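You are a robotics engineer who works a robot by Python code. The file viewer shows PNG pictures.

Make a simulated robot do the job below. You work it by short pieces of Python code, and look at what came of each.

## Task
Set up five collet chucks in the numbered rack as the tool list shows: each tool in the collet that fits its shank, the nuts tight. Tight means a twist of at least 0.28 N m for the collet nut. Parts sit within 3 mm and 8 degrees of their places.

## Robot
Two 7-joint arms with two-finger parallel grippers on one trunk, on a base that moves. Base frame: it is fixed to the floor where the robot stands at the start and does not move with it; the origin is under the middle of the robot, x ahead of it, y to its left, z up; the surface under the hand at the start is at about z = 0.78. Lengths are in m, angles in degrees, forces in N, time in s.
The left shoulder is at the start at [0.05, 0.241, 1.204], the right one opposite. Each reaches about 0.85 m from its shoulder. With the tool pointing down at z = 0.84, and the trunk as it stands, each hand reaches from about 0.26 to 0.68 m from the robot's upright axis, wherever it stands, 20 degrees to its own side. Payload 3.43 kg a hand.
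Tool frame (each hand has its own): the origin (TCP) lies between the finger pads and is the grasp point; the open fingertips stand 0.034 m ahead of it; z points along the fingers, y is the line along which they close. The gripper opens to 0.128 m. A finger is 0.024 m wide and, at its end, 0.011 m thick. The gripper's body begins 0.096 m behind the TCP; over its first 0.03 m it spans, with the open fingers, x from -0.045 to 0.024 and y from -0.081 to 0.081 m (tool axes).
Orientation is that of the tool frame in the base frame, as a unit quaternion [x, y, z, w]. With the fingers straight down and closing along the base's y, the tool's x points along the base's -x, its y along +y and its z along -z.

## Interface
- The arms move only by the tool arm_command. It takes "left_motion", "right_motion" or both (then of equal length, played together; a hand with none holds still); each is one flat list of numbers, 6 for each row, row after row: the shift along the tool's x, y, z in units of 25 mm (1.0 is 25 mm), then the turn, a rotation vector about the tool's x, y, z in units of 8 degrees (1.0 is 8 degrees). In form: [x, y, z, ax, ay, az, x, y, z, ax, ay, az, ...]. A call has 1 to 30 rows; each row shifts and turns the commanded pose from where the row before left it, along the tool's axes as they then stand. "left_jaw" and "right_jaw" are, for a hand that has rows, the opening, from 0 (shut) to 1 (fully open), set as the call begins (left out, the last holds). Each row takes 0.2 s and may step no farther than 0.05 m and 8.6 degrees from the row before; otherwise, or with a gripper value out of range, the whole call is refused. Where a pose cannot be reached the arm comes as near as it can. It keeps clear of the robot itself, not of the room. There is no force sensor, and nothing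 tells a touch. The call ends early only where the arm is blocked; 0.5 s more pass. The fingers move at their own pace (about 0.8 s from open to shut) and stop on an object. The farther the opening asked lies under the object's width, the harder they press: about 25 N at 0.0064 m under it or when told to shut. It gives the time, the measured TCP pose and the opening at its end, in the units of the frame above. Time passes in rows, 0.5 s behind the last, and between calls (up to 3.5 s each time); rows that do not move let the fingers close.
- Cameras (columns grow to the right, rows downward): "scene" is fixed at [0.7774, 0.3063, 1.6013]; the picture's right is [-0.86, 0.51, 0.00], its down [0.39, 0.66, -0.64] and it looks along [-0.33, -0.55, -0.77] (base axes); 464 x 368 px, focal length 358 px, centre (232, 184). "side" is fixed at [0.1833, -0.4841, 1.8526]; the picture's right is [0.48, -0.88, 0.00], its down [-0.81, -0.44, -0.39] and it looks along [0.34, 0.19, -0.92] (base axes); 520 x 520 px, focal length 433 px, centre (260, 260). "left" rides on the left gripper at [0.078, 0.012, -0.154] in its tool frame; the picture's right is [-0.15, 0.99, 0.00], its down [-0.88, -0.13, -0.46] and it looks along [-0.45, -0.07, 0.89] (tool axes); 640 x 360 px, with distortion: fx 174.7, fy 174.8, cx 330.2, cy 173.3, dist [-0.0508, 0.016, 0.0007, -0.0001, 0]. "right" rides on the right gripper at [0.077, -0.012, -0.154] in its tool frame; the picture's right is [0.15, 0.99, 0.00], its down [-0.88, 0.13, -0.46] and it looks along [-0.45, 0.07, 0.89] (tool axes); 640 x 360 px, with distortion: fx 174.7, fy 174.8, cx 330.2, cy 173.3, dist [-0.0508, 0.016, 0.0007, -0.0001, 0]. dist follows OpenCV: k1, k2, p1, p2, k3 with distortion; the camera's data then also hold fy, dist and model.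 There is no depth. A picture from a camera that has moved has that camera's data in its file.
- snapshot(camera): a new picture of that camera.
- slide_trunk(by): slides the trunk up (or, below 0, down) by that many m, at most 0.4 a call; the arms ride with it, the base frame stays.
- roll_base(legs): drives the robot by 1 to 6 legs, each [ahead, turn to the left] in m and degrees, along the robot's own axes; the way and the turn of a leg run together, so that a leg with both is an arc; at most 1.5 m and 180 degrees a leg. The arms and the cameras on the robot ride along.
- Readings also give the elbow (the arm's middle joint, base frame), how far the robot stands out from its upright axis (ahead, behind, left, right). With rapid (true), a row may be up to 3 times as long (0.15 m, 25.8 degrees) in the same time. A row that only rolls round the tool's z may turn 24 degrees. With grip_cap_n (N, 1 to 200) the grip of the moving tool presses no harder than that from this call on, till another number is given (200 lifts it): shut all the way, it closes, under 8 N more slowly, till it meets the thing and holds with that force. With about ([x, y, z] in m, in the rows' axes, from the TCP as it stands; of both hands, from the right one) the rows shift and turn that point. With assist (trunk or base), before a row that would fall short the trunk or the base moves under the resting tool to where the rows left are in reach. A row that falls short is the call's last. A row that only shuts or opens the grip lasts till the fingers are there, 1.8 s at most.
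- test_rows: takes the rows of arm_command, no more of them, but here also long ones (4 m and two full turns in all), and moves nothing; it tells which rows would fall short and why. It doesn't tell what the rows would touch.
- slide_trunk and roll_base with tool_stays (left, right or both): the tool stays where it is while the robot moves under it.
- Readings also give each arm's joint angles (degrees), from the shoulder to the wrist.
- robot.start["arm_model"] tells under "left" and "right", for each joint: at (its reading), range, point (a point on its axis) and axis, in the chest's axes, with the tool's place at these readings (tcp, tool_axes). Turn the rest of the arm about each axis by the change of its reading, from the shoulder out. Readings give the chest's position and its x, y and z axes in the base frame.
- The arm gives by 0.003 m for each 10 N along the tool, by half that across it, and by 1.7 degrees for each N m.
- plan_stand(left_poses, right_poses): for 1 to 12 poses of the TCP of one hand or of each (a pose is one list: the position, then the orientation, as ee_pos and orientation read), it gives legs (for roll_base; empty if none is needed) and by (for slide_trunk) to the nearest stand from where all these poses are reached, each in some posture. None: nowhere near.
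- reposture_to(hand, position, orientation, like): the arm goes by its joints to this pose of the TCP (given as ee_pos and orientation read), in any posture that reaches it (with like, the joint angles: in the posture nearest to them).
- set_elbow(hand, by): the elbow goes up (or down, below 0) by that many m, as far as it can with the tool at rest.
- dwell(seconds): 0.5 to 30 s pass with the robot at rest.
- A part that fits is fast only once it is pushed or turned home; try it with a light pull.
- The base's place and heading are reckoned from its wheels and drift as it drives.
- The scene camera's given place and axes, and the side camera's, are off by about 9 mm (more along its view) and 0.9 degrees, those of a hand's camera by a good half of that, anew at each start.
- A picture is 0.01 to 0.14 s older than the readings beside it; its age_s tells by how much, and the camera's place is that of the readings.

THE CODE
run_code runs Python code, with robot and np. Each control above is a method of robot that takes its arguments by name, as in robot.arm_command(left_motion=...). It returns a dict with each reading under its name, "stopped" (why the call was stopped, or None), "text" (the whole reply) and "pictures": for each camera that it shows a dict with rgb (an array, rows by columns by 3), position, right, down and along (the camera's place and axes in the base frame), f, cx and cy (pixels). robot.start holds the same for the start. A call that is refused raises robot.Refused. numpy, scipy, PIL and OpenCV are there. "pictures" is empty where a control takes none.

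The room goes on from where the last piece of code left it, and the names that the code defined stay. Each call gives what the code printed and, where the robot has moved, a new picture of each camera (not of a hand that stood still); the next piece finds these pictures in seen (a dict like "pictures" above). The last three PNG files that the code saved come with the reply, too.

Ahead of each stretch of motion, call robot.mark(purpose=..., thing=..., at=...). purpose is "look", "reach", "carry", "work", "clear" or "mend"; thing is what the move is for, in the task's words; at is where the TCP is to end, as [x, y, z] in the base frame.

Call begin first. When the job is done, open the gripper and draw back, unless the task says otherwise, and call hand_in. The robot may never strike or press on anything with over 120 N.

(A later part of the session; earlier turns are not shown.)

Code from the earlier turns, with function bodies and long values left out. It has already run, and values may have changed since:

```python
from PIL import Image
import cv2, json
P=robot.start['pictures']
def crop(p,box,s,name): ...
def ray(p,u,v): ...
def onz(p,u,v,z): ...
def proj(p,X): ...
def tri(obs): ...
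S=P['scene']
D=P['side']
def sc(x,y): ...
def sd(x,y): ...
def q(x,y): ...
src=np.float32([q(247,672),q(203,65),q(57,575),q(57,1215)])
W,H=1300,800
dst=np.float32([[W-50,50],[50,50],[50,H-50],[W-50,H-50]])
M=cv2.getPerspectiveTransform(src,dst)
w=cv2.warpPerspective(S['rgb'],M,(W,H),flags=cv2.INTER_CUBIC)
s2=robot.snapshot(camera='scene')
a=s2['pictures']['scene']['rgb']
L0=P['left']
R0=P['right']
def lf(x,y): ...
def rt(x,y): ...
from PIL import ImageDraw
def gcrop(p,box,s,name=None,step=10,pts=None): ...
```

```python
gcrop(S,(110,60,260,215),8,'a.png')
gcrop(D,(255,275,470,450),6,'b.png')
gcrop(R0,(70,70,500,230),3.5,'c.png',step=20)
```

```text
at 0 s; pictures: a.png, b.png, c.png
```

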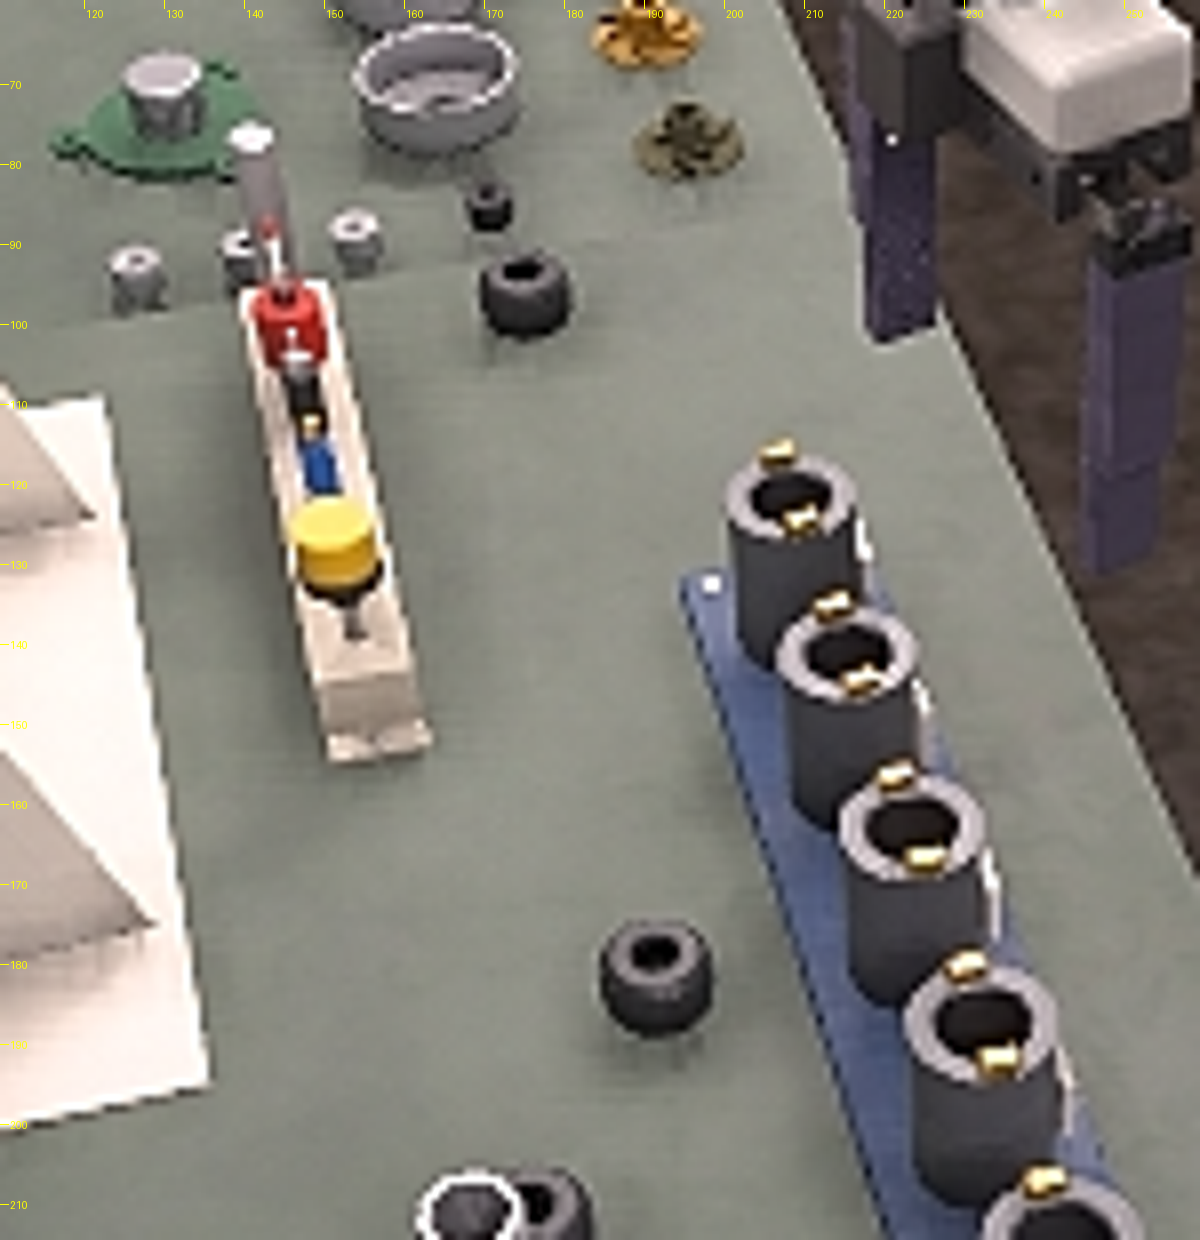

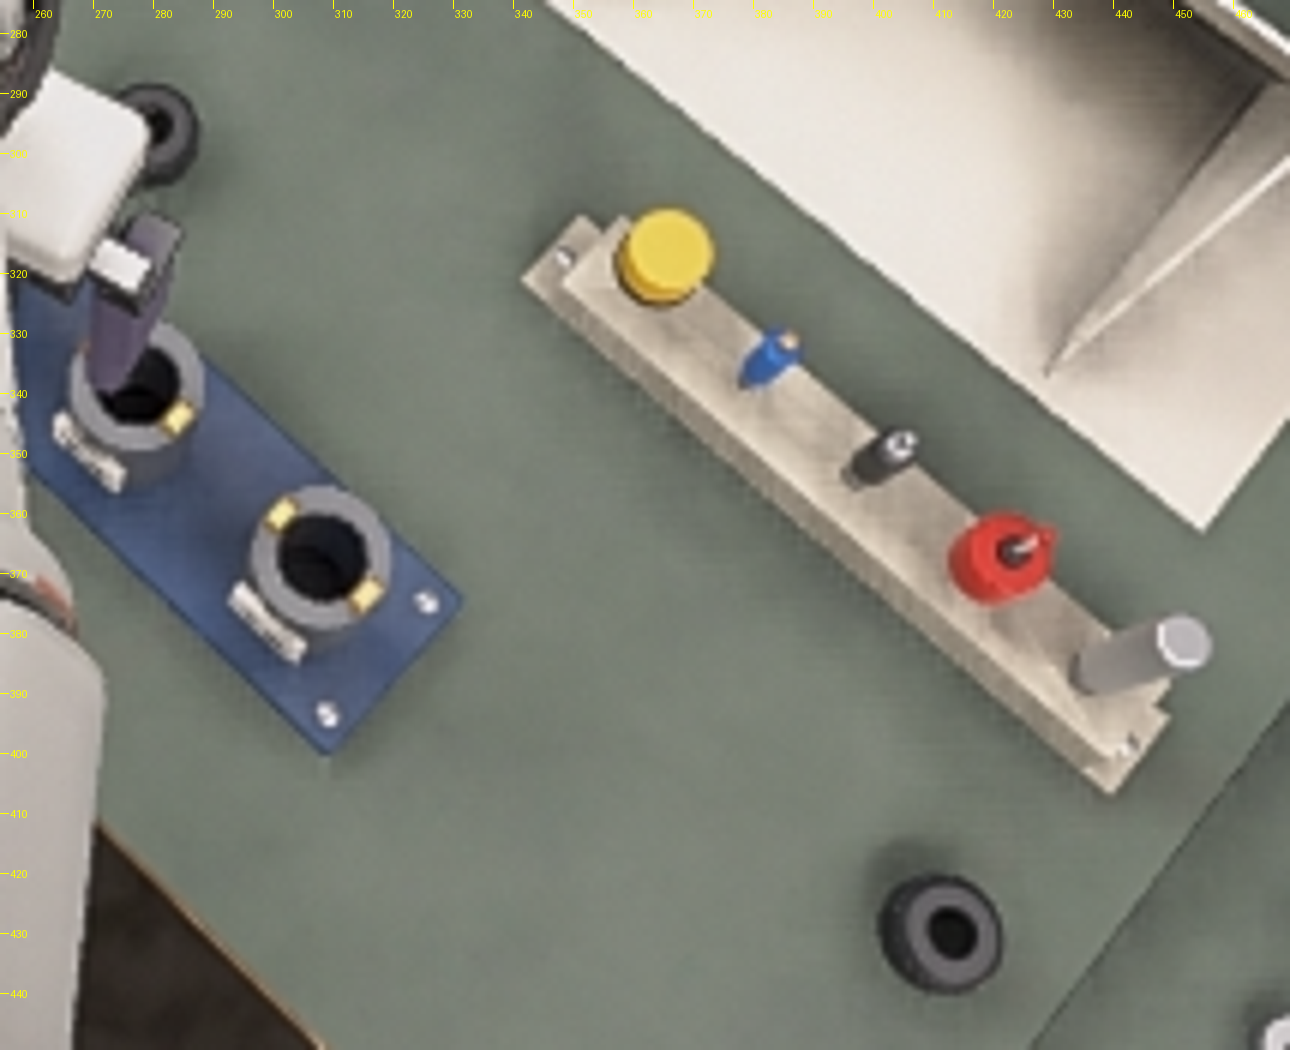

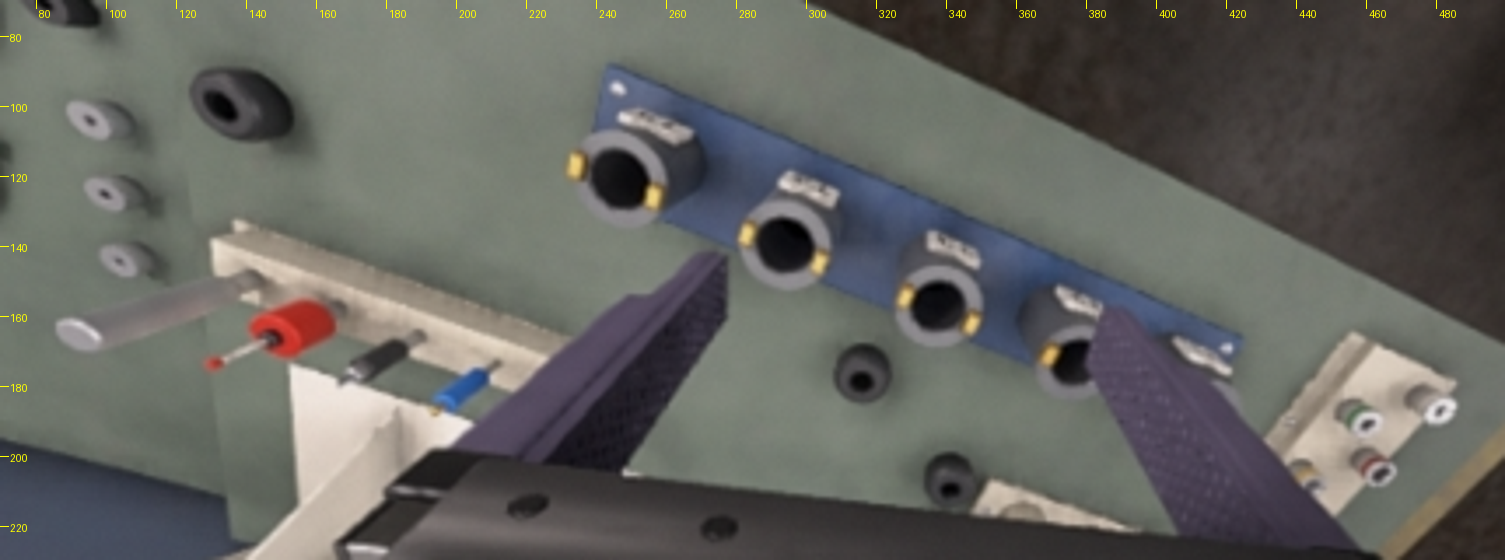

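```python
from scipy.spatial.transform import Rotation as Rot
from scipy.optimize import least_squares
np.set_printoptions(precision=4,suppress=True,linewidth=160)
V={'S':dict(p=S,k='scene',ep=-1),'D':dict(p=D,k='side',ep=-1),'L0':dict(p=L0,k='left',ep=0),'R0':dict(p=R0,k='right',ep=0)}
OBS=[]
def add(view,box,s,**pts):
    for n,(x,y) in pts.items(): OBS.append((view,n,box[0]+x/s-.5,box[1]+y/s-.5))
add('S',(150,190),7,c5=(131,151),c4=(165,314),c3=(202,494),c2=(241,696),c1=(287,922),kb=(621,798),kr=(810,745),kw=(992,694),ko=(678,647),kg=(857,599),sLF=(752,351),sLB=(599,387),r1=(651,178),y1L=(667,213),y1R=(635,122),csL=(344,1167),tsL=(829,856),tsR=(739,592))
add('D',(110,135),7,c1=(485,108),c2=(606,210),c3=(730,315),c4=(860,423),c5=(994,535),kb=(389,481),kr=(265,585),kw=(137,692),ko=(402,602),kg=(275,709),sLF=(488,942),r1=(590,878),y1L=(547,834),y1R=(627,909),tsR=(400,737),nC=(1109,831))
add('L0',(220,105),8,c1=(1078,925),c2=(892,906),c3=(703,888),c4=(513,870),kw=(1052,190),kg=(912,266),kr=(1018,367),ko=(888,433),kb=(991,526),sLF=(584,195),sLB=(579,352),r1=(418,325),y1L=(481,340),y1R=(348,323),tsR=(828,315),tsL=(1082,347),csL=(1121,742),nA=(408,1013),r2=(125,290),y2L=(182,303),y2R=(52,289))
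add('S',(110,60),8,r5=(791,497),r4=(848,655),r3=(911,828),r2=(982,1022),y5R=(778,451),y5L=(801,517),y4R=(834,603),y4L=(861,678),y3R=(896,775),y3L=(925,856),y2R=(966,965),y2L=(999,1057),sRB=(711,584),nD=(654,952),nE=(522,269),tY=(331,520),tS=(251,138),tR=(267,226),tB=(311,421),w1=(354,226),w3=(136,260))
add('D',(255,275),6,r5=(322,557),r4=(137,383),y5L=(281,514),y5R=(366,595),y4R=(179,417),sRB=(426,602),sRF=(327,714),nE=(952,932),tY=(670,248),tS=(1184,641),tR=(1047,534),tB=(789,338))
add('R0',(70,70),3.5,r5=(620,177),r4=(785,243),r3=(938,305),y5R=(575,165),y5L=(654,195),y4R=(747,234),y4L=(820,261),y3R=(905,298),y3L=(972,322),y2R=(1050,354),sRF=(617,88),sLF=(1226,347),nD=(861,381),nC=(950,488),nE=(220,104),tS=(78,334),tR=(213,363),tB=(435,411),kw=(1439,411),kg=(1367,423),kr=(1381,471),w1=(89,120),w3=(118,261))
add('S',(40,20),3.5,nA=(208,803),nB=(337,710),corner=(1021,1098),b1=(335,613),b2=(291,315))
add('D',(80,90),2.6,nA=(577,257),nB=(555,347),corner=(35,365),b1=(633,431),b2=(978,709),w1=(1015,936),w3=(1082,842))
add('L0',(0,60),3.3,corner=(1288,161),tS=(97,419),tR=(207,424),tY=(462,423),nD=(705,335),sRF=(439,168),b2=(358,432))
def corr(p,c):
    R0_=np.stack([p['right'],p['down'],p['along']],1); U,_,Wt=np.linalg.svd(R0_); R0_=U@Wt
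    R1=R0_@Rot.from_rotvec(c[3:]).as_matrix()
    o=dict(p); o['position']=p['position']+R0_@c[:3]; o['right'],o['down'],o['along']=R1.T
    return o
KINDS=['scene','side','left','right']
CAL={k:np.zeros(6) for k in KINDS}; PT={}
def ba0():
    names=sorted({o[1] for o in OBS}); names=[n for n in names if sum(o[1]==n for o in OBS)>1]
    X0=[tri([(V[o[0]]['p'],o[2],o[3]) for o in OBS if o[1]==n])[0] for n in names]
    ob=[o for o in OBS if o[1] in names]
    def f(x,det=False):
        X=x[24:].reshape(-1,3); r=[]
        cams={v:corr(V[v]['p'],x[6*KINDS.index(V[v]['k']):][:6]) for v in V}
        for v in V:
            oo=[o for o in ob if o[0]==v]
            e=proj(cams[v],X[[names.index(o[1]) for o in oo]])-np.array([o[2:] for o in oo])
            if det: print(v,'rms',e.std(),[(o[1],np.round(a,1)) for o,a in zip(oo,e) if np.abs(a).max()>0.6])
            r.append(e.ravel()/0.3)
        for i,k in enumerate(KINDS):
            s=1 if i<2 else .55
            r.append(x[6*i:6*i+6]/(s*np.array([.005,.005,.008,.009,.009,.009])))
        return np.concatenate(r)
    s=least_squares(f,np.r_[np.zeros(24),np.ravel(X0)],x_scale=0.01,loss='soft_l1')
    f(s.x,True)
    for i,k in enumerate(KINDS): CAL[k]=s.x[6*i:6*i+6]; print(k,CAL[k][:3]*1000,np.degrees(CAL[k][3:]))
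    for n,X in zip(names,s.x[24:].reshape(-1,3)): PT[n]=X
ba0()
d=PT['r1']-PT['r5']; TH=np.arctan2(-d[0],d[1]); print(np.degrees(TH))
eu=np.array([np.cos(TH),np.sin(TH),0]); ev=np.array([-np.sin(TH),np.cos(TH),0])
for n,X in PT.items(): print(n,X,np.array([X@eu,X@ev]))
```

```text
S rms 0.18923488422534449 [('tY', array([-0. ,  1.1])), ('b2', array([-1., -0.]))]
D rms 0.14616211307545754 [('corner', array([-0.4,  0.7]))]
L0 rms 0.2541504306131117 [('nA', array([-0.4,  0.6])), ('corner', array([0.1, 0.7])), ('tS', array([0.2, 0.9])), ('tY', array([-0.2,  0.7])), ('nD', array([-0.8,  0.2]))]
R0 rms 0.13763147069195575 []
scene [ 0.8004 -1.6178 -6.528 ] [0.3159 0.3992 0.4076]
side [3.9146 1.063  5.3308] [ 0.3252 -0.324  -0.0411]
left [ 0.6325 -3.8332  9.1569] [-0.0521  0.0427 -0.2818]
right [-0.2268  2.6212 -9.1981] [ 0.0741 -0.1121  0.4719]
-15.375240753576344
b1 [ 0.682  -0.4032  0.7814] [ 0.7645 -0.2079]
b2 [ 0.5785 -0.8078  0.7812] [ 0.772  -0.6255]
c1 [0.7194 0.0565 0.9058] [0.6787 0.2452]
c2 [ 0.7013 -0.0091  0.906 ] [0.6786 0.1771]
c3 [ 0.6829 -0.0744  0.9071] [0.6781 0.1093]
c4 [ 0.6652 -0.1396  0.9076] [0.6785 0.0417]
c5 [ 0.6473 -0.2053  0.908 ] [ 0.6786 -0.0263]
corner [0.4476 0.1959 0.771 ] [0.3797 0.3075]
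csL [0.7279 0.0887 0.7864] [0.6783 0.2785]
kb [0.6012 0.0437 0.8145] [0.5681 0.2015]
kg [0.4963 0.0264 0.8153] [0.4716 0.157 ]
ko [0.5578 0.0095 0.8148] [0.5353 0.157 ]
kr [0.5387 0.0604 0.8146] [0.5034 0.2011]
kw [0.4774 0.0772 0.8148] [0.4398 0.201 ]
nA [ 0.8287 -0.2627  0.8045] [ 0.8687 -0.0336]
nB [ 0.7187 -0.2918  0.8052] [ 0.7703 -0.0908]
nC [ 0.6075 -0.2751  0.8036] [ 0.6587 -0.1042]
nD [ 0.5192 -0.3564  0.8024] [ 0.5951 -0.206 ]
nE [ 0.3799 -0.7659  0.8052] [ 0.5694 -0.6377]
r1 [ 0.4807 -0.1327  0.8596] [ 0.4987 -0.0005]
r2 [ 0.4555 -0.2251  0.8589] [ 0.4989 -0.0962]
r3 [ 0.4306 -0.3156  0.8593] [ 0.4989 -0.1901]
r4 [ 0.4055 -0.4071  0.859 ] [ 0.4989 -0.285 ]
r5 [ 0.3801 -0.4984  0.86  ] [ 0.4987 -0.3797]
sLB [ 0.5196 -0.1038  0.7872] [0.5286 0.0377]
sLF [ 0.4617 -0.0875  0.787 ] [0.4684 0.038 ]
sRB [ 0.3987 -0.5432  0.7883] [ 0.5284 -0.4181]
sRF [ 0.3417 -0.5278  0.7888] [ 0.4694 -0.4183]
tB [ 0.534  -0.6169  0.8804] [ 0.6785 -0.4532]
tR [ 0.5052 -0.7232  0.8989] [ 0.6789 -0.5634]
tS [ 0.4896 -0.7756  0.908 ] [ 0.6777 -0.6181]
tY [ 0.5489 -0.5646  0.8689] [ 0.679  -0.3989]
tsL [0.5458 0.0856 0.7837] [0.5035 0.2273]
tsR [ 0.5192 -0.0083  0.784 ] [0.5029 0.1297]
w1 [ 0.4125 -0.9085  0.7567] [ 0.6386 -0.7666]
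w3 [ 0.5176 -0.9372  0.7572] [ 0.7476 -0.7664]
y1L [ 0.4865 -0.1123  0.8658] [0.4988 0.0207]
y1R [ 0.475  -0.1528  0.8661] [ 0.4985 -0.0214]
y2L [ 0.4611 -0.2047  0.8649] [ 0.4988 -0.0751]
y2R [ 0.4501 -0.2442  0.8662] [ 0.4987 -0.1161]
y3L [ 0.436  -0.2949  0.8662] [ 0.4986 -0.1688]
y3R [ 0.4259 -0.3356  0.8668] [ 0.4996 -0.2107]
y4L [ 0.4109 -0.3861  0.8663] [ 0.4985 -0.2634]
y4R [ 0.4002 -0.4272  0.8672] [ 0.4992 -0.3058]
y5L [ 0.3859 -0.4778  0.8666] [ 0.4988 -0.3584]
y5R [ 0.3747 -0.5186  0.8672] [ 0.4988 -0.4007]
at 0 s; pictures: none, as the robot has not moved
```

```python
for p,uv in ((L0,(278,36)),(L0,(345,23)),(R0,(398,50)),(R0,(465,62))): print(onz(corr(p,CAL['left' if p is L0 else 'right']),*uv,0.48))
Sc=corr(S,CAL['scene']);Dc=corr(D,CAL['side'])
def uvz(X): X=np.asarray(X); return np.array([X@eu,X@ev,X[2]])
def W(u,v,z): return eu*u+ev*v+np.array([0,0,z])
bt1=tri([(Sc,*q(247,672)),(Dc,80+705/2.6-.5,90+272/2.6-.5)])[0]; print('board top',uvz(bt1),'bottom',uvz(onz(Sc,*q(57,1215),0.783)),uvz(onz(Sc,*q(57,575),0.783)), 'back edge',uvz(onz(Dc,248,106,0.78)))
for z in (0.7,0.8,0.9): print(z,'skirt',onz(Sc,250+335/3,462/3,z),onz(Sc,250+590/3,690/3,z),onz(Dc,335/4,280+450/4,z))
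AM=robot.start['arm_model']
def fk(h,qd,allpts=False):
    m=AM[h]; R=np.eye(3); t=np.zeros(3); pts=[];axs=[]
    for i in range(7):
        a=np.array(m['axis'][i]);a=a/np.linalg.norm(a);p=np.array(m['point'][i])
        pts.append(R@p+t);axs.append(R@a)
        Ri=Rot.from_rotvec(a*np.radians(qd[i]-m['at'][i])).as_matrix()
        t=R@(p-Ri@p)+t; R=R@Ri
    T0=np.array(m['tool_axes']).T; U,_,Wt=np.linalg.svd(T0)
    X=R@np.array(m['tcp'])+t; Rt=R@U@Wt
    return (X,Rt,np.array(pts),np.array(axs)) if allpts else (X,Rt)
def ik(h,X,Rt,q0,it=60):
    qd=np.array(q0,float); rg=np.array(AM[h]['range'])
    for _ in range(it):
        x,r,pts,axs=fk(h,qd,True)
        e=np.r_[X-x,0.3*Rot.from_matrix(Rt@r.T).as_rotvec()]
        if np.linalg.norm(e)<2e-4: break
        J=np.vstack([np.cross(axs,x-pts).T,0.3*axs.T])
        dq=J.T@np.linalg.solve(J@J.T+4e-4*np.eye(6),e); dq*=min(1,0.3/np.abs(dq).max())
        qd=np.clip(qd+np.degrees(dq),rg[:,0]+1,rg[:,1]-1)
    return qd,np.linalg.norm(e)
for h in AM:
    mx=max(np.linalg.norm(fk(h,[0,0,0,e,0,0,0],True)[2][5]-fk(h,[0,0,0,e,0,0,0],True)[2][1]) for e in range(2,60)); print(h,mx)
RD=np.diag([-1.,1,-1])
def ori(yaw=0,tilt=0,tdir=0):
    # bench axes: yaw about vertical; fingers lean by tilt toward bench direction tdir
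    ax=np.array([np.sin(np.radians(tdir)),-np.cos(np.radians(tdir)),0])
    return Rot.from_rotvec(ax*np.radians(tilt)).as_matrix()@Rot.from_euler('z',yaw,degrees=True).as_matrix()@RD
ch=np.array([0.18,-0.18,1.203])
for h,lst in (('left',[('c1',.6785,.245,.92,0),('c1up',.6785,.245,1.0,0),('c5',.6785,-.026,.92,0),('r1',.499,0,.92,0),('r3',.499,-.19,.92,0),('r5',.499,-.38,.92,0),('kw',.44,.2,.835,0),('nB',.77,-.09,.82,0),('nB',.76,-.09,.82,15),('nA',.858,-.034,.815,25),('nA',.858,-.034,.815,35)]),('right',[('tS',.6785,-.618,.89,0),('tY',.6785,-.4,.89,0),('r1',.499,0,.96,0),('r5',.499,-.38,.96,0),('nE',.57,-.638,.82,0)])):
    for n,u,v,z,t in lst:
        qd,e=ik(h,np.array([u,v,z])-ch,ori(0,t),AM[h]['at'],200); print(h,n,t,np.round(qd),round(e,4),fk(h,qd,True)[2][3]+ch)
```

```text
[ 0.1659 -0.1378  0.48  ]
[0.163  0.1189 0.48  ]
[ 0.1561 -0.1315  0.48  ]
[0.1536 0.1185 0.48  ]
board top [ 0.8067 -0.2076  1.0398] bottom [ 0.9549 -0.2089  0.783 ] [ 0.9614 -0.6335  0.783 ] back edge [0.994  0.3031 0.78  ]
0.7 skirt [-0.0897 -0.2325  0.7   ] [-0.0777  0.1355  0.7   ] [ 0.0807 -0.0251  0.7   ]
0.8 skirt [ 0.006  -0.1728  0.8   ] [0.0166 0.1547 0.8   ] [ 0.0899 -0.0654  0.8   ]
0.9 skirt [ 0.1016 -0.1131  0.9   ] [0.1109 0.1738 0.9   ] [ 0.0991 -0.1056  0.9   ]
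left 0.6113054267482778
right 0.6112976952227432
left c1 0 [ 102.   60. -117.   82.  -81.   75. -161.] 0.0 [0.3973 0.3215 1.2306]
left c1up 0 [ 110.   61. -113.   82.  -80.   86. -161.] 0.0 [0.3886 0.3235 1.2532]
left c5 0 [ 101.   30. -115.   90.  -80.   71. -124.] 0.0 [0.5038 0.2005 1.2489]
left r1 0 [ 109.   47. -122.  133.  -92.   68.  -97.] 0.0 [0.4466 0.2744 1.2673]
left r3 0 [ 108.    6. -115.  113.  -81.   62.  -80.] 0.0001 [0.5271 0.0766 1.2922]
left r5 0 [ 86. -22. -95.  71. -92.  85. -85.] 0.0151 [ 0.5091 -0.0734  1.1811]
left kw 0 [ 105.   95. -135.  132. -112.   69. -138.] 0.0 [0.2211 0.3712 1.186 ]
left nB 0 [  84.    5. -114.   45.  -77.   69. -142.] 0.0 [0.5377 0.0695 1.161 ]
left nB 15 [  90.   14. -121.   72.  -95.   53. -115.] 0.0 [0.5353 0.1173 1.1919]
left nA 25 [  84.   13. -118.   53.  -97.   45. -129.] 0.0 [0.533  0.1151 1.1612]
left nA 35 [  86.   16. -124.   64. -118.   38. -106.] 0.0 [0.5307 0.1317 1.17  ]
right tS 0 [-61. 133.  24.  79. 123. -54.   9.] 0.0001 [ 0.4288 -0.6427  1.2918]
right tY 0 [-65. 146.  42.  92. 112. -55.  46.] 0.0422 [ 0.476  -0.5834  1.3014]
right r1 0 [-65. 146.  78. 109. 101. -68. 114.] 0.3801 [ 0.4746 -0.5783  1.3124]
right r5 0 [-39. 146.  31. 135. 108. -47.  71.] 0.0002 [ 0.4092 -0.5861  1.3958]
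right nE 0 [-55. 120.  11.  98. 106. -42.  19.] 0.0001 [ 0.372  -0.6874  1.2769]
at 0 s; pictures: none, as the robot has not moved
```

```python
def quat(R): return Rot.from_matrix(R).as_quat().tolist()
def relposes(lst,u0,v0,hd=0):
    Rz=Rot.from_euler('z',-hd,degrees=True).as_matrix()
    return [(Rz@np.array([u-u0,v-v0,z])).tolist()+quat(Rz@ori(y,t)) for u,v,z,y,t in lst]
LL=[(.6785,.245,.92,0,0),(.6785,.245,1.0,0,0),(.499,0,.93,0,0),(.499,-.38,.88,0,0),(.499,-.38,1.0,0,0),(.44,.2,.835,0,0),(.77,-.09,.82,0,0),(.858,-.034,.815,0,25),(.499,-.095,1.0,0,0)]
RL=[(.6785,-.618,.89,0,0),(.499,0,.94,0,0),(.499,0,1.04,0,0),(.499,-.38,.94,0,0),(.499,-.38,1.04,0,0),(.57,-.638,.82,0,0)]
for u0,v0 in ((.2,-.19),(.18,-.19),(.15,-.19),(.12,-.19)):
    r=robot.plan_stand(left_poses=relposes(LL,u0,v0),right_poses=relposes(RL,u0,v0)); print(u0,v0,r['text'])
rng=np.random.default_rng(0)
def allik(h,X,Rt,n=25):
    rg=np.array(AM[h]['range']);out=[]
    for _ in range(n):
        qd,e=ik(h,X,Rt,rng.uniform(rg[:,0],rg[:,1]),100)
        if e<1e-3: out.append(qd)
    return sorted(out,key=lambda a:a[0])
ch=np.array([0.18,-0.19,1.203])
for qd in allik('left',np.array([.499,-.38,.95])-ch,ori()): print('L',np.round(qd),fk('left',qd,True)[2][3])
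for qd in allik('right',np.array([.499,0,.98])-ch,ori()): print('R',np.round(qd),fk('right',qd,True)[2][3])
```

```text
0.2 -0.19 legs: None
by: None
0.18 -0.19 legs: None
by: None
0.15 -0.19 legs: None
by: None
0.12 -0.19 legs: None
by: None
L [  79.  -22.  -84.   75. -103.   97.  -85.] [ 0.3263  0.1088 -0.051 ]
L [ 84. -21. -88.  75. -96.  92. -84.] [ 0.3303  0.1103 -0.0277]
R [ 84. -22. -82.  75.  82. -98.  96.] [ 0.3295 -0.108  -0.0263]
R [ 88. -21. -86.  75. -93.  94. -84.] [ 0.3314 -0.1096 -0.0087]
R [ 94. -21. -91.  75. -86.  88. -84.] [ 0.3311 -0.1103  0.0198]
at 0 s; pictures: scene, side
```

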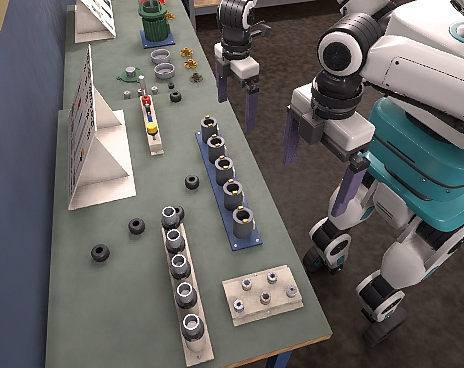

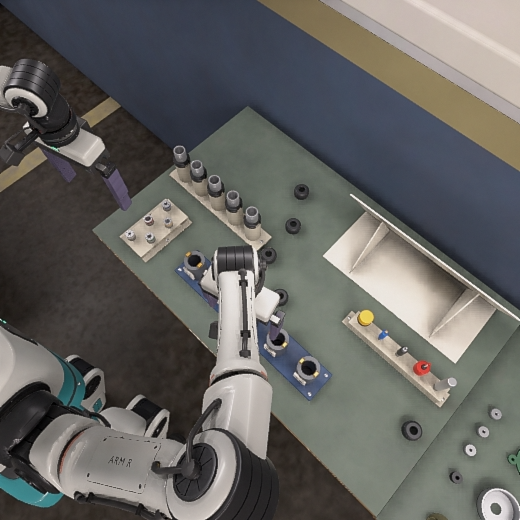

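```python
import time
t0=time.time()
for h,LS in (('left',LL),('right',RL)):
    for p in LS:
        r=robot.plan_stand(**{h+'_poses':relposes([p],.18,-.19)}); print(h,p,r['text'].replace('\n',' '))
print(time.time()-t0)
```

```text
left (0.6785, 0.245, 0.92, 0, 0) legs: [] by: 0.0
left (0.6785, 0.245, 1.0, 0, 0) legs: [] by: 0.0
left (0.499, 0, 0.93, 0, 0) legs: [] by: 0.0
left (0.499, -0.38, 0.88, 0, 0) legs: [[0.0, -90.0], [0.075, 0.0], [0.0, 90.0]] by: 0.0
left (0.499, -0.38, 1.0, 0, 0) legs: [[0.0, -90.0], [0.075, 0.0], [0.0, 90.0]] by: 0.0
left (0.44, 0.2, 0.835, 0, 0) legs: [] by: 0.0
left (0.77, -0.09, 0.82, 0, 0) legs: [[0.075, 0.0]] by: -0.1
left (0.858, -0.034, 0.815, 0, 25) legs: [[0.0, -45.0], [0.1061, 0.0], [0.0, 45.0]] by: 0.0
left (0.499, -0.095, 1.0, 0, 0) legs: [] by: 0.0
right (0.6785, -0.618, 0.89, 0, 0) legs: [] by: 0.0
right (0.499, 0, 0.94, 0, 0) legs: [[0.0, -90.0], [-0.075, 0.0], [0.0, 90.0]] by: 0.0
right (0.499, 0, 1.04, 0, 0) legs: [[0.0, -90.0], [-0.075, 0.0], [0.0, 90.0]] by: 0.0
right (0.499, -0.38, 0.94, 0, 0) legs: [] by: 0.0
right (0.499, -0.38, 1.04, 0, 0) legs: [] by: 0.0
right (0.57, -0.638, 0.82, 0, 0) legs: [] by: 0.0
1.819345235824585
at 0 s; pictures: scene, side
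```

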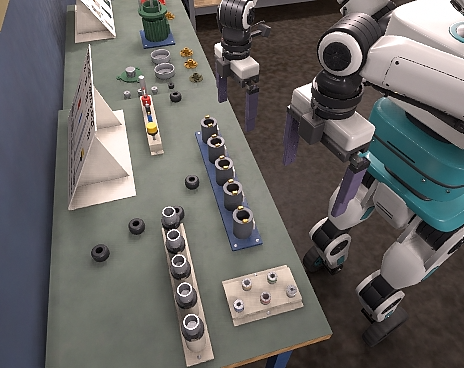

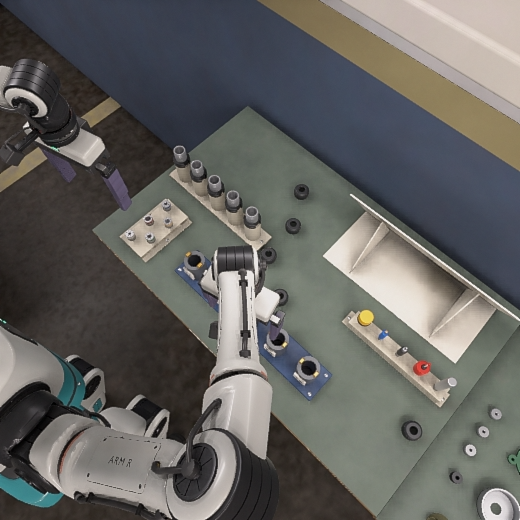

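```python
xs=np.arange(.25,.70,.04); ys=np.arange(.56,-.26,-.06)
for z in (0.82,0.95):
    print('z',z,'x:',np.round(xs,2))
    for y in ys:
        row=''
        for x in xs:
            r=robot.plan_stand(left_poses=[[x,y,z,0,1,0,0]])
            row+=('  #  ' if r['legs']==[] and r['by']==0 else (' %.2f'%r['by'] if r['legs']==[] else '  .  '))
        print('%5.2f'%y,row)
```

```text
z 0.82 x: [0.25 0.29 0.33 0.37 0.41 0.45 0.49 0.53 0.57 0.61 0.65 0.69]
 0.56   #    #    #    #   -0.10  .    .    .    .    .    .    .  
 0.50   #    #    #    #    #   -0.10  .    .    .    .    .    .  
 0.44   #    #    #    #    #    #   -0.10  .    .    .    .    .  
 0.38   #    #    #    #    #    #    #    .    .    .    .    .  
 0.32   #    #    #    #    #    #    #   -0.10  .    .    .    .  
 0.26   #    #    #    #    #    #    #   -0.10  .    .    .    .  
 0.20   #    #    #    #    #    #    #   -0.10  .    .    .    .  
 0.14   #    #    #    #    #    #    #    .    .    .    .    .  
 0.08   #    #    #    #    #    #    #    .    .    .    .    .  
 0.02   #    #    #    #    #    #    .    .    .    .    .    .  
-0.04   #    #    #    #    #   -0.10  .    .    .    .    .    .  
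-0.10   #    #    #    #    .    .    .    .    .    .    .    .  
-0.16  -0.10  #   -0.10  .    .    .    .    .    .    .    .    .  
-0.22   .    .    .    .    .    .    .    .    .    .    .    .  
z 0.95 x: [0.25 0.29 0.33 0.37 0.41 0.45 0.49 0.53 0.57 0.61 0.65 0.69]
 0.56   #    #    #    #    #    .    .    .    .    .    .    .  
 0.50   #    #    #    #    #    #    .    .    .    .    .    .  
 0.44   #    #    #    #    #    #    #    .    .    .    .    .  
 0.38   #    #    #    #    #    #    #    .    .    .    .    .  
 0.32  -0.10  #    #    #    #    #    #    #    .    .    .    .  
 0.26   .    #    #    #    #    #    #    #    .    .    .    .  
 0.20   .    #    #    #    #    #    #    #    .    .    .    .  
 0.14  -0.10  #    #    #    #    #    #    #    .    .    .    .  
 0.08   #    #    #    #    #    #    #    .    .    .    .    .  
 0.02   #    #    #    #    #    #    #    .    .    .    .    .  
-0.04   #    #    #    #    #    #    .    .    .    .    .    .  
-0.10   #    #    #    #    #    .    .    .    .    .    .    .  
-0.16   #    #    #    .    .    .    .    .    .    .    .    .  
-0.22   .    .    .    .    .    .    .    .    .    .    .    .
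at 0 s; pictures: scene, side
```

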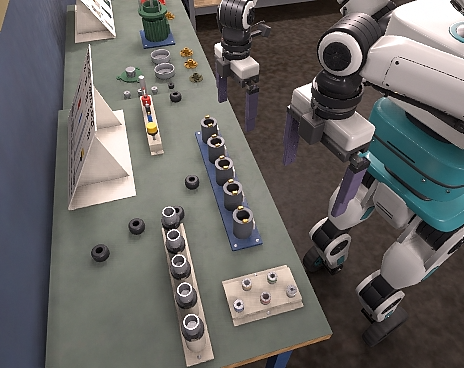

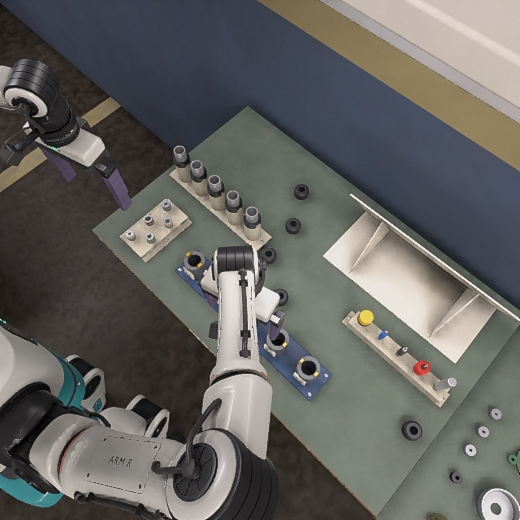

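```python
def pose(r,h): return np.array(r[h+'_ee_pos']),Rot.from_quat(r[h+'_orientation']).as_matrix()
def torows(p0,seq):
    X,R=p0; out=[]
    for X1,R1 in seq:
        out+=list(R.T@(X1-X)/0.025)+list(np.degrees(Rot.from_matrix(R.T@R1).as_rotvec())/8); X,R=X1,R1
    return [float(a) for a in out]
p0=pose(robot.start,'left')
for tg in ([.58,.24,.82],[.62,.24,.82],[.60,.24,.95],[.64,.24,.95],[.41,-.1,.9],[.41,-.16,.9],[.32,-.19,.9],[.45,-.16,.9]):
    r=robot.test_rows(left_motion=torows(p0,[(np.array(tg),RD)])); print(tg,r['text'][:400])
print(r.keys())
```

```text
[0.58, 0.24, 0.82] every row is in reach
[0.62, 0.24, 0.82] every row is in reach
[0.6, 0.24, 0.95] every row is in reach
[0.64, 0.24, 0.95] every row is in reach
[0.41, -0.1, 0.9] every row is in reach
[0.41, -0.16, 0.9] every row is in reach
[0.32, -0.19, 0.9] left hand would fall short: row 1 (row 1: the arm would meet the robot's body; short by 0.033 m and 0.0 degrees; no clear posture reaches the last pose from here; it does with the tool turned by [-15.0, 0.0, 0.0] degrees about the base axes; with assist the robot looks for a place from which the rows are in reach)
[0.45, -0.16, 0.9] left hand would fall short: row 1 (row 1: the arm would meet the robot's body; short by 0.033 m and 0.0 degrees; no clear posture reaches the last pose from here; it does with the base 0.1 m ahead and 0.0 to the left; it does with the tool turned by [-15.0, 0.0, 0.0] degrees about the base axes; with assist the robot looks for a place from which the rows are in reach)
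dict_keys(['stopped', 'text', 'left hand would fall short', 'pictures'])
at 0 s; pictures: scene, side
```

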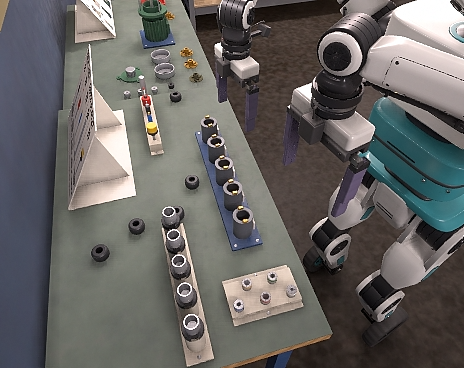

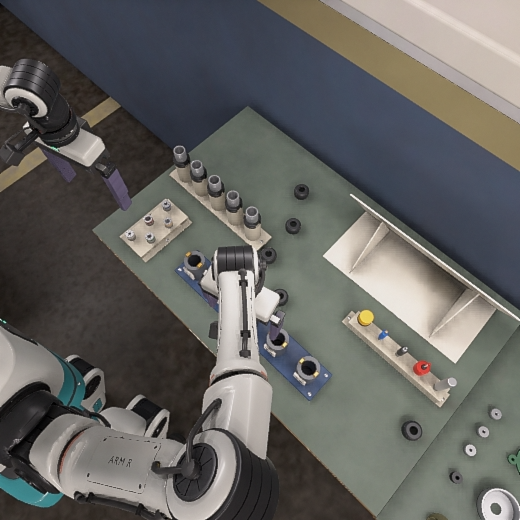

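```python
Lc=corr(L0,CAL['left']);Rc=corr(R0,CAL['right'])
print('wall foot',uvz(onz(Dc,110+320/7,135,0)),uvz(onz(Dc,110+450/7,135+100/7,0)),uvz(onz(Lc,380,180,0)),uvz(onz(Lc,560,200,0)))
def onu(p,a,b,u):
    o,d=ray(p,a,b); return o+d*(u-o@eu)/(d@eu)
for px in ((400,100),(400,70),(400,45)): print(px,uvz(onu(Dc,*px,1.03)))
# gripper mask from the start picture
mask=np.zeros((360,640),np.uint8)
cv2.fillPoly(mask,[np.array([(90,360),(135,300),(165,258),(500,218),(545,275),(600,310),(640,360)])],1)
Lp=pose(robot.start,'left')
CAMT={}
for h,p in (('left',L0),('right',R0)):
    X,R=pose(robot.start,h); CAMT[h]=(R.T@(p['position']-X),R.T@np.stack([p['right'],p['down'],p['along']],1))
print(CAMT)
def camat(h,X,R):
    o=dict(L0); o['position']=X+R@CAMT[h][0]; o['right'],o['down'],o['along']=(R@CAMT[h][1]).T; return o
def bpt(a,b): return np.array([0.807+0.15*b,-0.635+0.427*a,1.04-0.257*b])
nrm=np.array([.864,0,.504])
G=np.array([bpt(a,b) for a in (.1,.5,.9) for b in (.18,.75,.85,.93)])
body=np.array([[x,y,z] for x in (-.045,.024) for y in (-.1,.1) for z in (-.096,-.16)]+[[x,y,z] for x in (-.012,.012) for y in (-.08,.08) for z in (.034,-.03)]+[[.1,0,-.16],[0,0,-.236]])
sh=np.array([.338,-.026,1.2])
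def score(x,verb=False):
    R=ori(x[3],x[4],x[5]); X=x[:3]; c=camat('left',X,R)
    wr=X-0.236*R[:,2]; pen=max(0,np.linalg.norm(wr-sh)-.585)*100
    B=X+body@R.T; dd=(B-bpt(0,0))@nrm; top=np.hypot(B[:,0]-.807,B[:,2]-1.04)
    cl=np.where((B-bpt(0,0))@np.array([.504,0,-.864])>0,dd,top)
    pen+=np.maximum(0,.05-cl).sum()*100+np.maximum(0,B[:,0]-.97).sum()*100
    uv=proj(c,G); e1=proj(c,G+[0,.001,0])-uv; e2=proj(c,G+[.000504,0,-.000864])-uv
    sv=np.array([np.linalg.svd(np.stack([a,b]))[1][1] for a,b in zip(e1,e2)])
    pen+=(np.maximum(0,10-uv[:,1])+np.maximum(0,15-uv[:,0])+np.maximum(0,uv[:,0]-625)+np.maximum(0,uv[:,1]-(258-(uv[:,0]-165)*.12)+10)).sum()*.02
    if verb: print(np.c_[uv,1/sv].round(1),c['position'],cl.min(),pen)
    return -np.log(sv).mean()+pen
from scipy.optimize import minimize
res=[]
for y in (90,130,180,230):
    for t in (5,25):
        s=minimize(score,[.9,-.3,1.05,y,t,-30],method='Nelder-Mead',options=dict(maxiter=2500,initial_simplex=np.array([.9,-.3,1.05,y,t,-30])+np.vstack([np.zeros(6),np.diag([.03,.03,.03,15,10,30])])));res.append(s);print(round(s.fun,3),s.x)
b=min(res,key=lambda s:s.fun);score(b.x,True)
```

```text
wall foot [1.0136 1.0465 0.    ] [1.0202 0.905  0.    ] [1.0069 0.6419 0.    ] [0.9964 2.3841 0.    ]
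(400, 100) [ 1.03   -0.1491  1.106 ]
(400, 70) [ 1.03   -0.1248  1.1735]
(400, 45) [ 1.03   -0.1066  1.2241]
{'left': (array([ 0.0779,  0.0093, -0.1538]), array([[-0.1445, -0.881 , -0.4505],
       [ 0.9895, -0.1281, -0.0668],
       [ 0.0012, -0.4555,  0.8903]])), 'right': (array([ 0.0777, -0.0111, -0.1532]), array([[ 0.1472, -0.8808, -0.45  ],
       [ 0.9891,  0.1315,  0.066 ],
       [ 0.001 , -0.4548,  0.8906]]))}
0.622 [   0.7146   -0.2857    1.2519  105.6632   60.8451 -143.3475]
1.275 [   0.8633   -0.3257    1.0861  157.7354   28.3917 -100.4019]
1.235 [  0.8936  -0.3355   1.038  173.3139  15.941  -60.0699]
1.293 [   0.8449   -0.2934    1.1109  162.3011   14.1975 -109.9146]
1.142 [  0.898   -0.2691   1.0292 181.0465   9.8493  13.3861]
1.14 [  0.8957  -0.2688   1.0342 181.4414   9.4009  20.5014]
1.212 [  0.8756  -0.2497   1.0746 179.8613   1.9887  -7.2188]
1.17 [  0.8897  -0.2539   1.0506 183.9608   8.0937  33.3715]
[[133.   10.    2. ]
 [ 44.3  33.9   1.9]
 [ 28.2  37.2   1.8]
 [ 15.   39.6   1.8]
 [139.4 113.7   2. ]
 [ 52.4 133.8   2. ]
 [ 36.5 136.8   1.9]
 [ 23.5 139.1   1.9]
 [144.6 228.2   1.8]
 [ 52.1 240.5   1.8]
 [ 34.9 243.    1.8]
 [ 20.6 245.2   1.8]] [ 0.8495 -0.2718  1.3588] 0.1469282874542849 0.0
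at 0 s; pictures: none, as the robot has not moved
```

```python
hd=-50.5; Rb=Rot.from_euler('z',hd,degrees=True).as_matrix(); ch=np.array([.12,-.14,1.203])
def score2(qd,verb=False):
    x,r,pts,_=fk('left',qd,True); X=Rb@x+ch; R=Rb@r; c=camat('left',X,R)
    rg=np.array(AM['left']['range']); lo=rg[:,0]+10; lo[3]=28
    pen=(np.maximum(0,lo-qd)+np.maximum(0,qd-rg[:,1]+10)).sum()*.1
    B=X+body@R.T; dd=(B-bpt(0,0))@nrm; top=np.hypot(B[:,0]-.807,B[:,2]-1.04)
    cl=np.where((B-bpt(0,0))@np.array([.504,0,-.864])>0,dd,top)
    pen+=np.maximum(0,.055-cl).sum()*100+np.maximum(0,B[:,0]-.96).sum()*100
    if ((G-c['position'])@c['along']).min()<0.02: return 50+pen
    uv=proj(c,G); e1=proj(c,G+[0,.001,0])-uv; e2=proj(c,G+[.000504,0,-.000864])-uv
    sv=np.array([np.linalg.svd(np.stack([a,b]))[1][1] for a,b in zip(e1,e2)])
    pen+=(np.maximum(0,12-uv[:,1])+np.maximum(0,20-uv[:,0])+np.maximum(0,uv[:,0]-620)+np.maximum(0,uv[:,1]-(258-(uv[:,0]-165)*.12)+10)).sum()*.02
    if verb: print(np.c_[uv,1/sv].round(1),'cam',c['position'],'tcp',X,'\n',R,cl.min(),pen,Rb@pts[3]+ch)
    return -np.log(sv).mean()+pen
res=[]
for y,t,td,X in ((180,5,0,(.86,-.27,1.07)),(150,20,-120,(.82,-.3,1.13)),(110,30,-140,(.78,-.28,1.18)),(200,20,150,(.8,-.22,1.13)),(270,20,-120,(.8,-.3,1.15)),(180,25,180,(.76,-.25,1.15))):
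    q0,e=ik('left',Rb.T@(np.array(X)-ch),Rb.T@ori(y,t,td),[90,20,-110,40,-70,85,y-140],200)
    s=minimize(score2,q0,method='Nelder-Mead',options=dict(maxiter=1500,initial_simplex=q0+np.vstack([np.zeros(7),8*np.eye(7)])));res.append(s);print(round(s.fun,3),s.x.round(),round(e,3))
b=min(res,key=lambda s:s.fun);score2(b.x,True)
```

```text
1.262 [ 117.   49. -119.   49.  -78.   97.   48.] 0.0
0.989 [111.  39. -94.  31. -43.  96.  23.] 0.0
0.646 [101.  50. -93.  34. -30. 105. -13.] 0.0
1.101 [ 117.   34. -129.   31.  -50.  105.   51.] 0.001
1.476 [103.  48. -93.  36. -70. 105.  99.] 0.0
0.986 [ 117.   48. -125.   39.  -18.   84.   26.] 0.001
[[216.2  12.    2.2]
 [124.1  22.1   2.3]
 [108.4  23.2   2.3]
 [ 95.7  23.8   2.3]
 [196.2 112.1   1.8]
 [ 97.7 116.6   2. ]
 [ 80.7 116.9   2. ]
 [ 66.9 117.1   2. ]
 [173.  242.9   1.4]
 [ 59.  235.6   1.6]
 [ 37.8 235.2   1.6]
 [ 20.  235.    1.6]] cam [ 0.8903 -0.3054  1.2742] tcp [ 0.7546 -0.335   1.1717] 
 [[ 0.5759 -0.5295 -0.6229]
 [-0.786  -0.1491 -0.5999]
 [ 0.2248  0.8351 -0.502 ]] 0.05608494285666818 4.4667393694908245e-09 [ 0.6454 -0.0433  1.2433]
at 0 s; pictures: none, as the robot has not moved
```

```python
QLOOK=b.x.copy()
tg=W(.12,-.14,0); bx,by_,bh=robot.start['robot x, y, heading']
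d=tg[:2]-[bx,by_]; hdg=np.degrees(np.arctan2(d[1],d[0])); print(d,hdg)
Rz=Rot.from_euler('z',hdg,degrees=True).as_matrix()
robot.mark(purpose='look',thing='tool list',at=(Rz@np.array([.4356,.03,1.149])+tg).tolist())
r=robot.roll_base(legs=[[0,float(hdg-bh)],[float(np.linalg.norm(d)),0]])
print(r['text']); LAST=r
```

```text
[ 0.0738 -0.1643] -65.8163730861686
time_s: 4.7
left_ee_pos: [0.2672, -0.5623, 1.1482]
left_orientation: [0.551, 0.834, 0.0, 0.0]
left_finger_gap: 0.1282
left_joint angles: [121.8, 14.1, -99.3, 84.0, -59.4, 92.4, -112.0]
left_elbow: [0.467, -0.3385, 1.3626]
right_ee_pos: [-0.0925, -0.6498, 1.0342]
right_orientation: [0.553, 0.833, 0.0, 0.0]
right_finger_gap: 0.1279
right_joint angles: [-20.0, 131.3, 13.4, 117.7, 121.5, -64.0, 32.7]
right_elbow: [-0.3095, -0.4775, 1.3907]
trunk travel left (down, up): [-0.375, 0.026]
robot x, y, heading: [0.065, -0.1695, -67.0]
stands out: [0.485, 0.28, 0.36, 0.545]
chest position: [0.0708, -0.167, 1.2047]
chest axes: [[0.3905, -0.9206, -0.0005], [0.9206, 0.3905, 0.0], [0.0002, -0.0005, 1.0]]
at 5 s; pictures: scene, right, left, side
```

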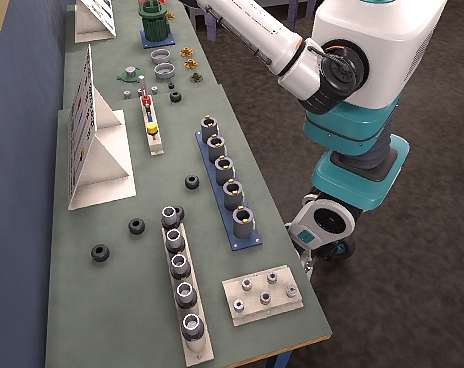

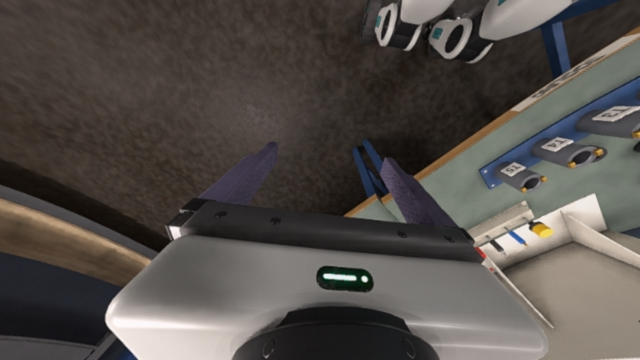

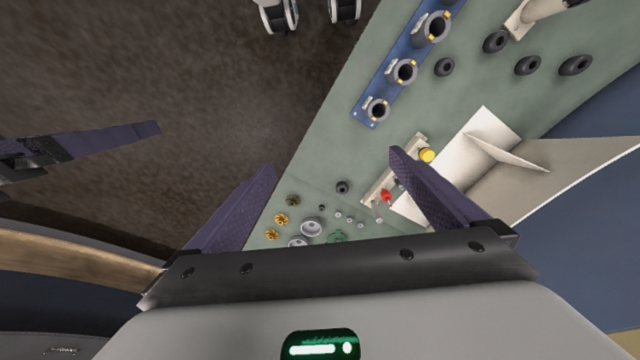

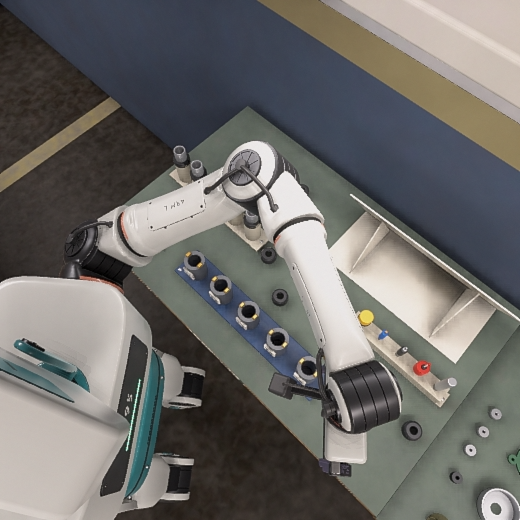

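```python
L1=seen['left'];R1=seen['right'];D1=seen['side']
im=gcrop(R1,(470,40,640,260),6,'a.png'); Image.fromarray(R1['rgb']).crop((470,40,640,260)).rotate(180).resize((170*6,220*6),Image.BICUBIC).save('a.png')
allp=np.array(list(PT.values()))
gcrop(L1,(300,0,620,240),4.5,'b.png',step=20,pts=proj(corr(L1,CAL['left']),allp))
gcrop(D1,(250,0,520,200),4,'c.png',step=20)
```

```text
at 5 s; pictures: a.png, b.png, c.png
```

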